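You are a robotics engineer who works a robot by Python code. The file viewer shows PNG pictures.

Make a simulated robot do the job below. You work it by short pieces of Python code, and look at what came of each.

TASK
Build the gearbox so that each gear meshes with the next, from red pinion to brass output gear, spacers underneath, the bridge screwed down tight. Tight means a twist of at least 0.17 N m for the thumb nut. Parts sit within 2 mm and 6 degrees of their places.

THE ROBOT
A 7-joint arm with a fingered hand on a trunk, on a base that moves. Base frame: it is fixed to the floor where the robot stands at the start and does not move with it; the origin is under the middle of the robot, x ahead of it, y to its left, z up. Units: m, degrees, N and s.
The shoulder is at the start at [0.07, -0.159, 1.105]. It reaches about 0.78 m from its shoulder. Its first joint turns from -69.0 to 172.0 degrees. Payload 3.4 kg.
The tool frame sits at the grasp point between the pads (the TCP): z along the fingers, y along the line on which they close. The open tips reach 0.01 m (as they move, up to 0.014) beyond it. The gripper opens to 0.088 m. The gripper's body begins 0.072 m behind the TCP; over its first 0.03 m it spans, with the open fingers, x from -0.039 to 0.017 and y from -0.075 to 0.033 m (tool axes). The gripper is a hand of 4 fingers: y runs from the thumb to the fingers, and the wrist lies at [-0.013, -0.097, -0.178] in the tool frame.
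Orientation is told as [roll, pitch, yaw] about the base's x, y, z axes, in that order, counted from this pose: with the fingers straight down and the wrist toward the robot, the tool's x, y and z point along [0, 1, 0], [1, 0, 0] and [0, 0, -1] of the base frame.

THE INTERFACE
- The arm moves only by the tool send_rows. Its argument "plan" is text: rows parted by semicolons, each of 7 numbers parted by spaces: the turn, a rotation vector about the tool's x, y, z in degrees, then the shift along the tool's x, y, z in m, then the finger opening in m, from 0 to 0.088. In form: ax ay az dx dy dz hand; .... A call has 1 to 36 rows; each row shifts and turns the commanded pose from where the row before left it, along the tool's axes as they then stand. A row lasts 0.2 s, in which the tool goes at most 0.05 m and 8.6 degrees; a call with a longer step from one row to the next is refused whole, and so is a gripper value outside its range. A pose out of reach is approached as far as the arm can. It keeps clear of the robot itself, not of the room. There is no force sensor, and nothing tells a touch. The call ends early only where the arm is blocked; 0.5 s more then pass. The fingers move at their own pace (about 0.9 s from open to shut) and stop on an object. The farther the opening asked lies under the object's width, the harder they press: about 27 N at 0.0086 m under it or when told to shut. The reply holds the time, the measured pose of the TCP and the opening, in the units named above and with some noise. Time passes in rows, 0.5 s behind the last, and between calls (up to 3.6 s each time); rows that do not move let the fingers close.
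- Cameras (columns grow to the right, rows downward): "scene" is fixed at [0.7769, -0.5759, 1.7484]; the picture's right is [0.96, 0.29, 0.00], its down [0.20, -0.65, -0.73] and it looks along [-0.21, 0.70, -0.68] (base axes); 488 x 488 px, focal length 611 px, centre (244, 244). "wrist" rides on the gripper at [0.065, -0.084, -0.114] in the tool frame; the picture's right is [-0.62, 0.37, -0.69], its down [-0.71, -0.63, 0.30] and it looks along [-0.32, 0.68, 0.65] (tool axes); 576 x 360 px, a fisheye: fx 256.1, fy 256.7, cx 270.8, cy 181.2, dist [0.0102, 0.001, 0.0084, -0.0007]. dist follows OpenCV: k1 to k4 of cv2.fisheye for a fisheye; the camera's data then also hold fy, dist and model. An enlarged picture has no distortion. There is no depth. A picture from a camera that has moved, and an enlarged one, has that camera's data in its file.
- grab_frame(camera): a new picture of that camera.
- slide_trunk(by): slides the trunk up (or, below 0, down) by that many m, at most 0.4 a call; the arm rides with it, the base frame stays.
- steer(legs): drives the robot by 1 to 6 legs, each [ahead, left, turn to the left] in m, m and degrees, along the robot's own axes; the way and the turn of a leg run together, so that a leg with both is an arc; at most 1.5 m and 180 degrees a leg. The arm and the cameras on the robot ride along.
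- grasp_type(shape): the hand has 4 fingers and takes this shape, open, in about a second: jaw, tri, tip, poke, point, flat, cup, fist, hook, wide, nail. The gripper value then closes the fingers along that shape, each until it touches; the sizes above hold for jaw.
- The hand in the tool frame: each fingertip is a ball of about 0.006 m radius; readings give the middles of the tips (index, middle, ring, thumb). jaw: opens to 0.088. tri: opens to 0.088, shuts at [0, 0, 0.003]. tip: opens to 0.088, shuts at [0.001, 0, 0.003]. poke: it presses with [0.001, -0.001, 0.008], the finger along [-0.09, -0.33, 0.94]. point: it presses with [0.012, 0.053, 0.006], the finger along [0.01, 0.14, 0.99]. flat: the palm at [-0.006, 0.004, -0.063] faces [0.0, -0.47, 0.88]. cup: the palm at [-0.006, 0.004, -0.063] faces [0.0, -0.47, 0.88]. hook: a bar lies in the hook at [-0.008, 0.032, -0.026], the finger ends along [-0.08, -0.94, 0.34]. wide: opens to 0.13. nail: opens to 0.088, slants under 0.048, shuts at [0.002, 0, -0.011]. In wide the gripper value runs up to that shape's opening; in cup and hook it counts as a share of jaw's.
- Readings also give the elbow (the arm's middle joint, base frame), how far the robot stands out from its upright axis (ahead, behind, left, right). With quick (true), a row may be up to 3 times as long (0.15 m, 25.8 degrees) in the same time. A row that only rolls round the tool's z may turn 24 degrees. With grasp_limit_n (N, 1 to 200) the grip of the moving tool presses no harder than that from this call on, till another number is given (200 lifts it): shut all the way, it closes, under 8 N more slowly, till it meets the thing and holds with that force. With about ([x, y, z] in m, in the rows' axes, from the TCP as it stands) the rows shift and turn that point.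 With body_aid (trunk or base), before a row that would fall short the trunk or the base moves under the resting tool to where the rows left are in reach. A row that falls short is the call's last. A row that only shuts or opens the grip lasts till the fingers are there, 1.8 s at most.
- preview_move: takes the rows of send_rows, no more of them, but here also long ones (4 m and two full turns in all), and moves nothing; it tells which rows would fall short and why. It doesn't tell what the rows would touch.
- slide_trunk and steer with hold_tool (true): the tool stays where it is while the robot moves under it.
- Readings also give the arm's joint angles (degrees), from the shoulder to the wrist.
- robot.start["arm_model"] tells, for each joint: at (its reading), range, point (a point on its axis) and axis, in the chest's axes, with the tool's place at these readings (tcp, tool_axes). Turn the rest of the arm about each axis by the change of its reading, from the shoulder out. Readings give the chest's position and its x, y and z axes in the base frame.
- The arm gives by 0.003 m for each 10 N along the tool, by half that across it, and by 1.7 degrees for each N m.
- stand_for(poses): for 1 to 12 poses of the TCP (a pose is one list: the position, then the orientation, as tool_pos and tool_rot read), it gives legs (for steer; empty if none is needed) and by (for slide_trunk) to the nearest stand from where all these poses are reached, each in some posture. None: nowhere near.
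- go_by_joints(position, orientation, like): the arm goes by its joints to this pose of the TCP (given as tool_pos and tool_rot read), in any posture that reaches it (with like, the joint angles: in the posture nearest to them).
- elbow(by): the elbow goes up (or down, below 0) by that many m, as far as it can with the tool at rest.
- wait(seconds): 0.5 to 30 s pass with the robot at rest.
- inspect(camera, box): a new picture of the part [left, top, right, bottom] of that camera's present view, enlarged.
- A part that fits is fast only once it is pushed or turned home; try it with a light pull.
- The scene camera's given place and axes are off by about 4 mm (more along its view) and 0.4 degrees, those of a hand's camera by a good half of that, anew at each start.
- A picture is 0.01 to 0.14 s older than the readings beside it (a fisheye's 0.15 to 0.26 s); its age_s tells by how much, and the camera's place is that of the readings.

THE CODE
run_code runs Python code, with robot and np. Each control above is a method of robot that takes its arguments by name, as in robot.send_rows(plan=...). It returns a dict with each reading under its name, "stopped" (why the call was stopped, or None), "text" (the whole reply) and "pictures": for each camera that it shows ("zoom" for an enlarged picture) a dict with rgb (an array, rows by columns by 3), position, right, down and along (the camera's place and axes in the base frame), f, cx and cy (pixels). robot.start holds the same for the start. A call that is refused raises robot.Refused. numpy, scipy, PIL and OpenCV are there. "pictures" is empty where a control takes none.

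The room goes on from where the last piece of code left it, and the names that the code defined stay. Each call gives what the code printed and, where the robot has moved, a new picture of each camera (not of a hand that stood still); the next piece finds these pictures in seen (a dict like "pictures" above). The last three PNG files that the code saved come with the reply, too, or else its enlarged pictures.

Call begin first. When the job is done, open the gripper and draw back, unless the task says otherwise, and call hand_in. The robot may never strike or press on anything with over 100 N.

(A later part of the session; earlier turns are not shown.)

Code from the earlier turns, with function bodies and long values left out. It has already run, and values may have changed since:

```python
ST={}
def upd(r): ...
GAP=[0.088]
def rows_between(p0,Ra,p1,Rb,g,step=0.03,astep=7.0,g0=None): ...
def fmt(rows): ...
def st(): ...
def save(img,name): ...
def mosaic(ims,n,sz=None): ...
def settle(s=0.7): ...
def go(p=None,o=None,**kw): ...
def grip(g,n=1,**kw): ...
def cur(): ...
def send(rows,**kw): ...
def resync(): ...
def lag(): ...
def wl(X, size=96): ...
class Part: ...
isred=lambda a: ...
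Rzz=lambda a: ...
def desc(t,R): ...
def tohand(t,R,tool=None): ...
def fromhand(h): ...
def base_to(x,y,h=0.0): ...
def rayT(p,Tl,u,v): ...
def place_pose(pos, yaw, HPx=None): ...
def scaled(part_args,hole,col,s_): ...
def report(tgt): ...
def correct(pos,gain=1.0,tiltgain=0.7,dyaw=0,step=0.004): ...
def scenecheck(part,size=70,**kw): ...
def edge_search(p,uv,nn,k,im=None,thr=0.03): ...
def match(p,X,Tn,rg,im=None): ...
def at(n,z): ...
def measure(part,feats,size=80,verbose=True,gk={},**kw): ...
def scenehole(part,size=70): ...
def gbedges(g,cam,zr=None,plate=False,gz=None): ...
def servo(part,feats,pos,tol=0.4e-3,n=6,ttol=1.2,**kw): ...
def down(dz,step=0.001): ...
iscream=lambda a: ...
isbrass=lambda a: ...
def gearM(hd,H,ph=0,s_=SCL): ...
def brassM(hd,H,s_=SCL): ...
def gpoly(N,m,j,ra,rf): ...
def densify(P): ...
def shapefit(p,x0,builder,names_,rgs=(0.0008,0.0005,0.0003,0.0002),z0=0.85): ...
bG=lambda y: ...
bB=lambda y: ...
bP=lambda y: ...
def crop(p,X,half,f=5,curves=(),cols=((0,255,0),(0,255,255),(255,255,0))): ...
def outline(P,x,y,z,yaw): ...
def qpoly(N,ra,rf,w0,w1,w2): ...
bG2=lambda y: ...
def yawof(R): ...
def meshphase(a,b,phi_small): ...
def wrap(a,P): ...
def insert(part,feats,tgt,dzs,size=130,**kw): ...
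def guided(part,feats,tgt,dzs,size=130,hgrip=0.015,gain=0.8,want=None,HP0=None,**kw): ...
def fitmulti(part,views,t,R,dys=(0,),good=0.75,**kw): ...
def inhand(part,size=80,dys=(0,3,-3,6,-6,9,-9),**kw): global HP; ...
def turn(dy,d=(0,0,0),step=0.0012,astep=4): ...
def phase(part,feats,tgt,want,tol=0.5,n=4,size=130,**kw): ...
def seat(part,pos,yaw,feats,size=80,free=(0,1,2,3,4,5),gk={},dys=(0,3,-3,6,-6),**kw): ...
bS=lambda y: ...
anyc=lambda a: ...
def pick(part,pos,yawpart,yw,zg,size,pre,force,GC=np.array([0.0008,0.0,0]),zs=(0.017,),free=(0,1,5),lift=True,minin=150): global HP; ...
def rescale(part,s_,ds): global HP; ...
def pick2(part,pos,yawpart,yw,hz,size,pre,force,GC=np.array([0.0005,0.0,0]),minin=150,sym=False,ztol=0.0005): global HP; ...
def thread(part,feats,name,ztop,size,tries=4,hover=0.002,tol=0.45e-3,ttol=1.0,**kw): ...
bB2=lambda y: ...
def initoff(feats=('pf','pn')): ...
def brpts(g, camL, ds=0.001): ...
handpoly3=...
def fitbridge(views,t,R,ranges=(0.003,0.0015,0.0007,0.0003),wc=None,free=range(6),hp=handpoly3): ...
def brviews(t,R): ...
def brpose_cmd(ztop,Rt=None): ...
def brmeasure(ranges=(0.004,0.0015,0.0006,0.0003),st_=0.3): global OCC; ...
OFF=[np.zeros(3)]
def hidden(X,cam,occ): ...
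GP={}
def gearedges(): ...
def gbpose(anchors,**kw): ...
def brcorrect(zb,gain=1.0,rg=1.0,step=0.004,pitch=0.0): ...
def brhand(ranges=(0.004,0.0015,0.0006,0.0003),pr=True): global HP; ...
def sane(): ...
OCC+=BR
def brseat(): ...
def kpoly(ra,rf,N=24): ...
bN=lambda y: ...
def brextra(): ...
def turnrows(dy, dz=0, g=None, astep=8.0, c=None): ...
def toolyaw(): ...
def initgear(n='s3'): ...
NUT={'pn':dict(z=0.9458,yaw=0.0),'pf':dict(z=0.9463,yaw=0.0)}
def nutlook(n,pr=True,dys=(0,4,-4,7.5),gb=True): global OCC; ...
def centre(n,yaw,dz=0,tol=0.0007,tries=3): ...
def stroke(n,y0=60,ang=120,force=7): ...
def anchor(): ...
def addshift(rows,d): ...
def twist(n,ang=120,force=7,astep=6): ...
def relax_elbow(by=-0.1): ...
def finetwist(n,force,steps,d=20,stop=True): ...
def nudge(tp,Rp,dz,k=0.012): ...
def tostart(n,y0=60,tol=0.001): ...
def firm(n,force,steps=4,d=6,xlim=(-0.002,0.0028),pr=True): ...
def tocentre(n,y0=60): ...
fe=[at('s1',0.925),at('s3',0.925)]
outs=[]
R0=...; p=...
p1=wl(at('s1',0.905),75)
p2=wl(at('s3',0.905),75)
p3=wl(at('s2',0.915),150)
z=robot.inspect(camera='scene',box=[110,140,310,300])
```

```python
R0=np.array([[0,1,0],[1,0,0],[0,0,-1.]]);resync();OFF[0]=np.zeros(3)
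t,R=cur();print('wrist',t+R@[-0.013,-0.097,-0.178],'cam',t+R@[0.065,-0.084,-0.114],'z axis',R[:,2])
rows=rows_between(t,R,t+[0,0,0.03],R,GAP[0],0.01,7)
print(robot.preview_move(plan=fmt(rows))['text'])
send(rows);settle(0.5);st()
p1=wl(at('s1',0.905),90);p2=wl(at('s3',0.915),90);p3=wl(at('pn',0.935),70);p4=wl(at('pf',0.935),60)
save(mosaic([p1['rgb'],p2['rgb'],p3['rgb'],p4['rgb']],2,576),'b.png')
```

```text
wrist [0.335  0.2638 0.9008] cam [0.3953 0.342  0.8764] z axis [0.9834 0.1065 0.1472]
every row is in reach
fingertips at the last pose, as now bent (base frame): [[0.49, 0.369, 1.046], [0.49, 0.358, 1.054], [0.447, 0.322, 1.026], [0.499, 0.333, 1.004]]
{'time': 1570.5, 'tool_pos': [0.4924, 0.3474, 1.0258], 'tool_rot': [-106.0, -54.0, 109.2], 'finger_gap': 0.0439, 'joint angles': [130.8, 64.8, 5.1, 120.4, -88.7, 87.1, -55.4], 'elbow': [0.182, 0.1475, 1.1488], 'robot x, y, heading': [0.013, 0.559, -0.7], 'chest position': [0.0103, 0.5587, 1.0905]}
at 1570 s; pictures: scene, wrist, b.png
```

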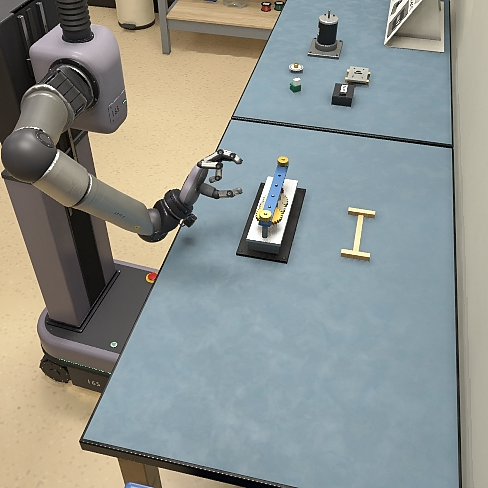

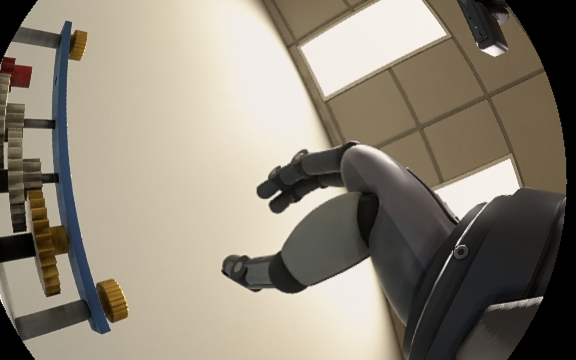

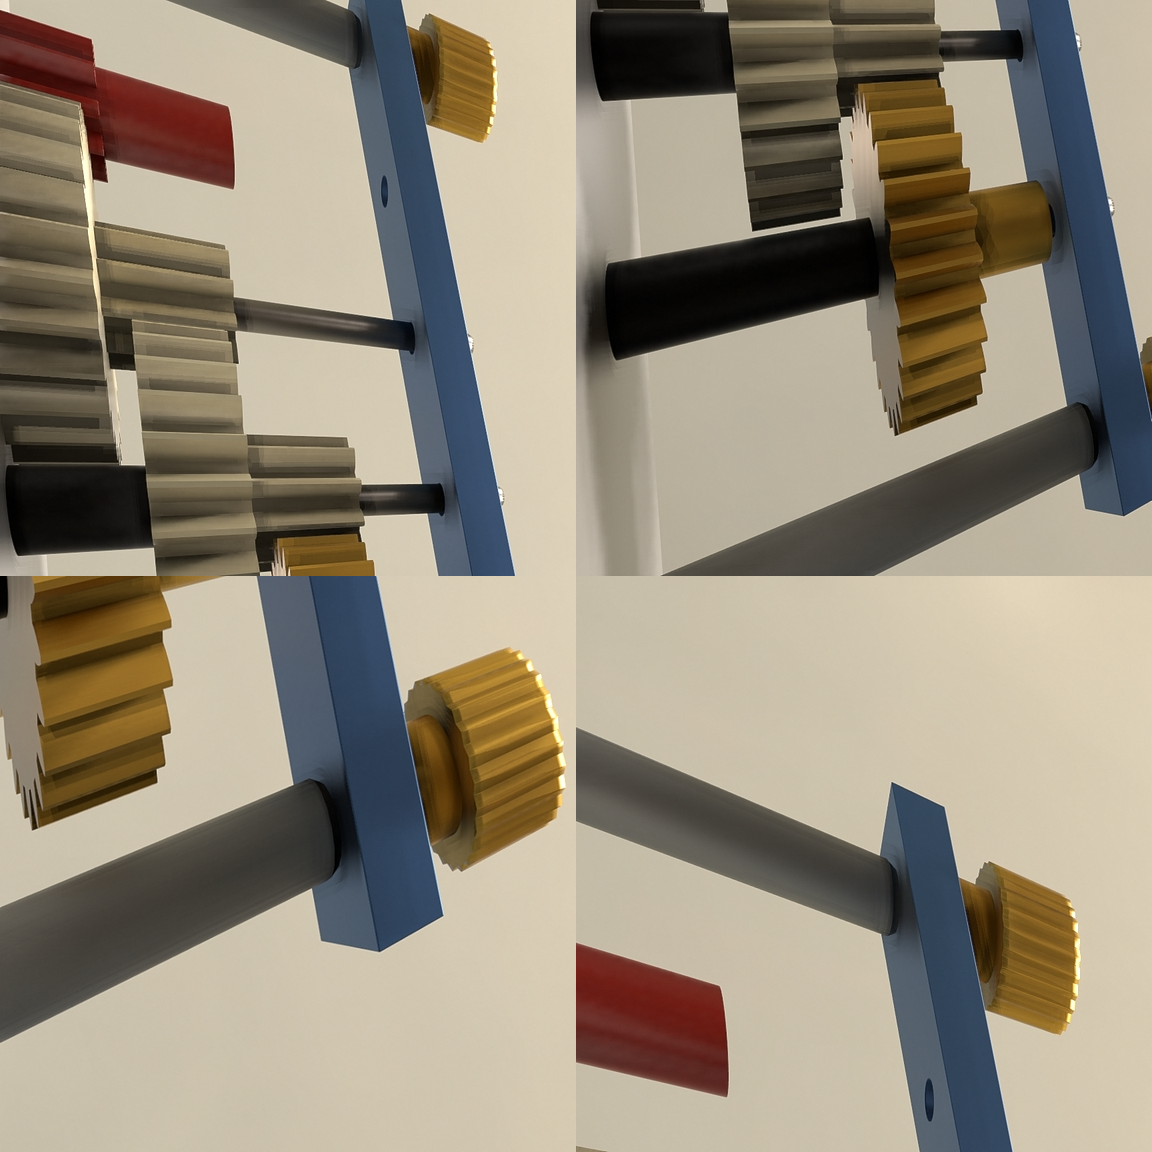

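```python
r=upd(robot.slide_trunk(by=0.10));print(r['stopped']);settle(0.7);resync()
t,R=cur();rows=rows_between(t,R,t+[-0.04,-0.02,0.03],R,GAP[0],0.01,7)
pv=robot.preview_move(plan=fmt(rows))['text'];print(pv)
if 'every row is in reach' in pv: send(rows)
grip(0.08,4,grasp_limit_n=200);settle(1.0);st()
z=robot.inspect(camera='scene',box=[200,140,390,290]);save(z['pictures']['zoom']['rgb'],'a.png')
s0=robot.start['pictures']['scene']['rgb'];s1=robot.grab_frame(camera='scene')['pictures']['scene']['rgb'];save(np.hstack([s0,s1]),'b.png')
```

```text
None
every row is in reach
fingertips at the last pose, as now bent (base frame): [[0.449, 0.349, 1.175], [0.449, 0.338, 1.183], [0.407, 0.302, 1.155], [0.459, 0.312, 1.133]]
{'time': 1576.8, 'tool_pos': [0.4517, 0.3271, 1.1554], 'tool_rot': [-106.1, -54.0, 109.1], 'finger_gap': 0.0799, 'joint angles': [156.5, 63.7, -21.0, 128.6, -90.9, 89.3, -52.5], 'elbow': [0.1412, 0.1439, 1.2857], 'robot x, y, heading': [0.013, 0.559, -0.7], 'chest position': [0.0102, 0.5585, 1.1919]}
at 1577 s; pictures: scene, wrist, a.png, b.png
```

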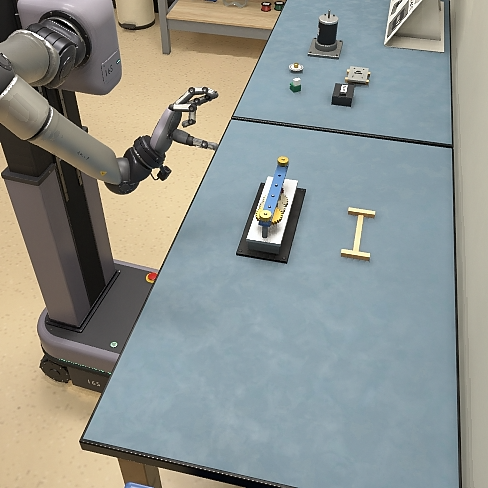

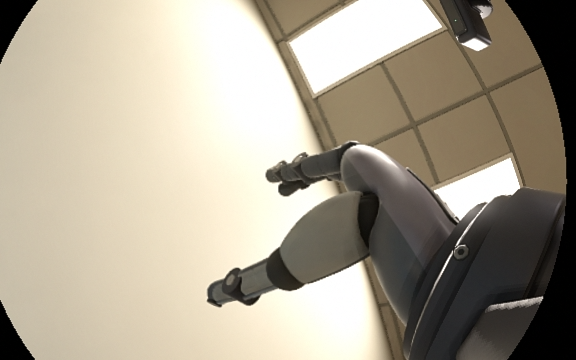

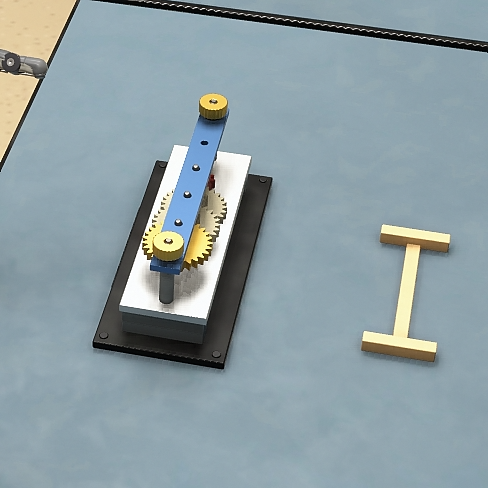

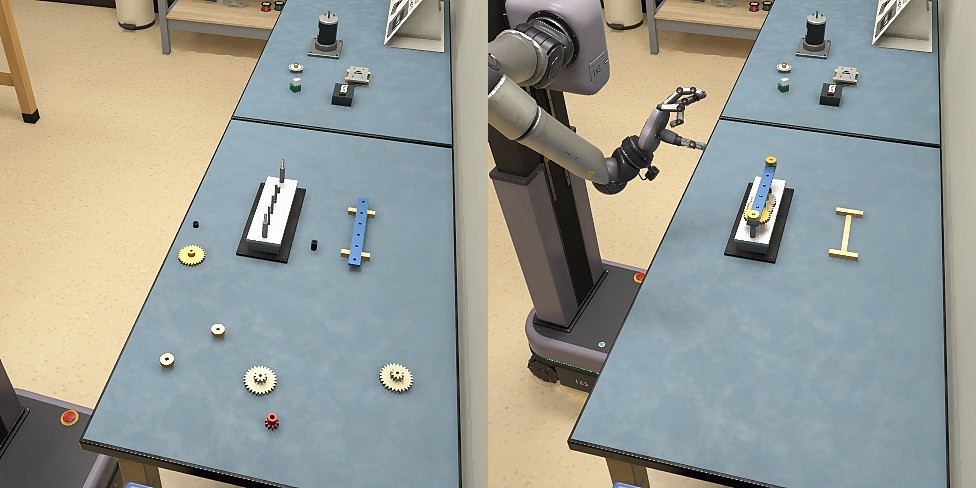

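Request:
hand_in()

```text
Handed in.
```

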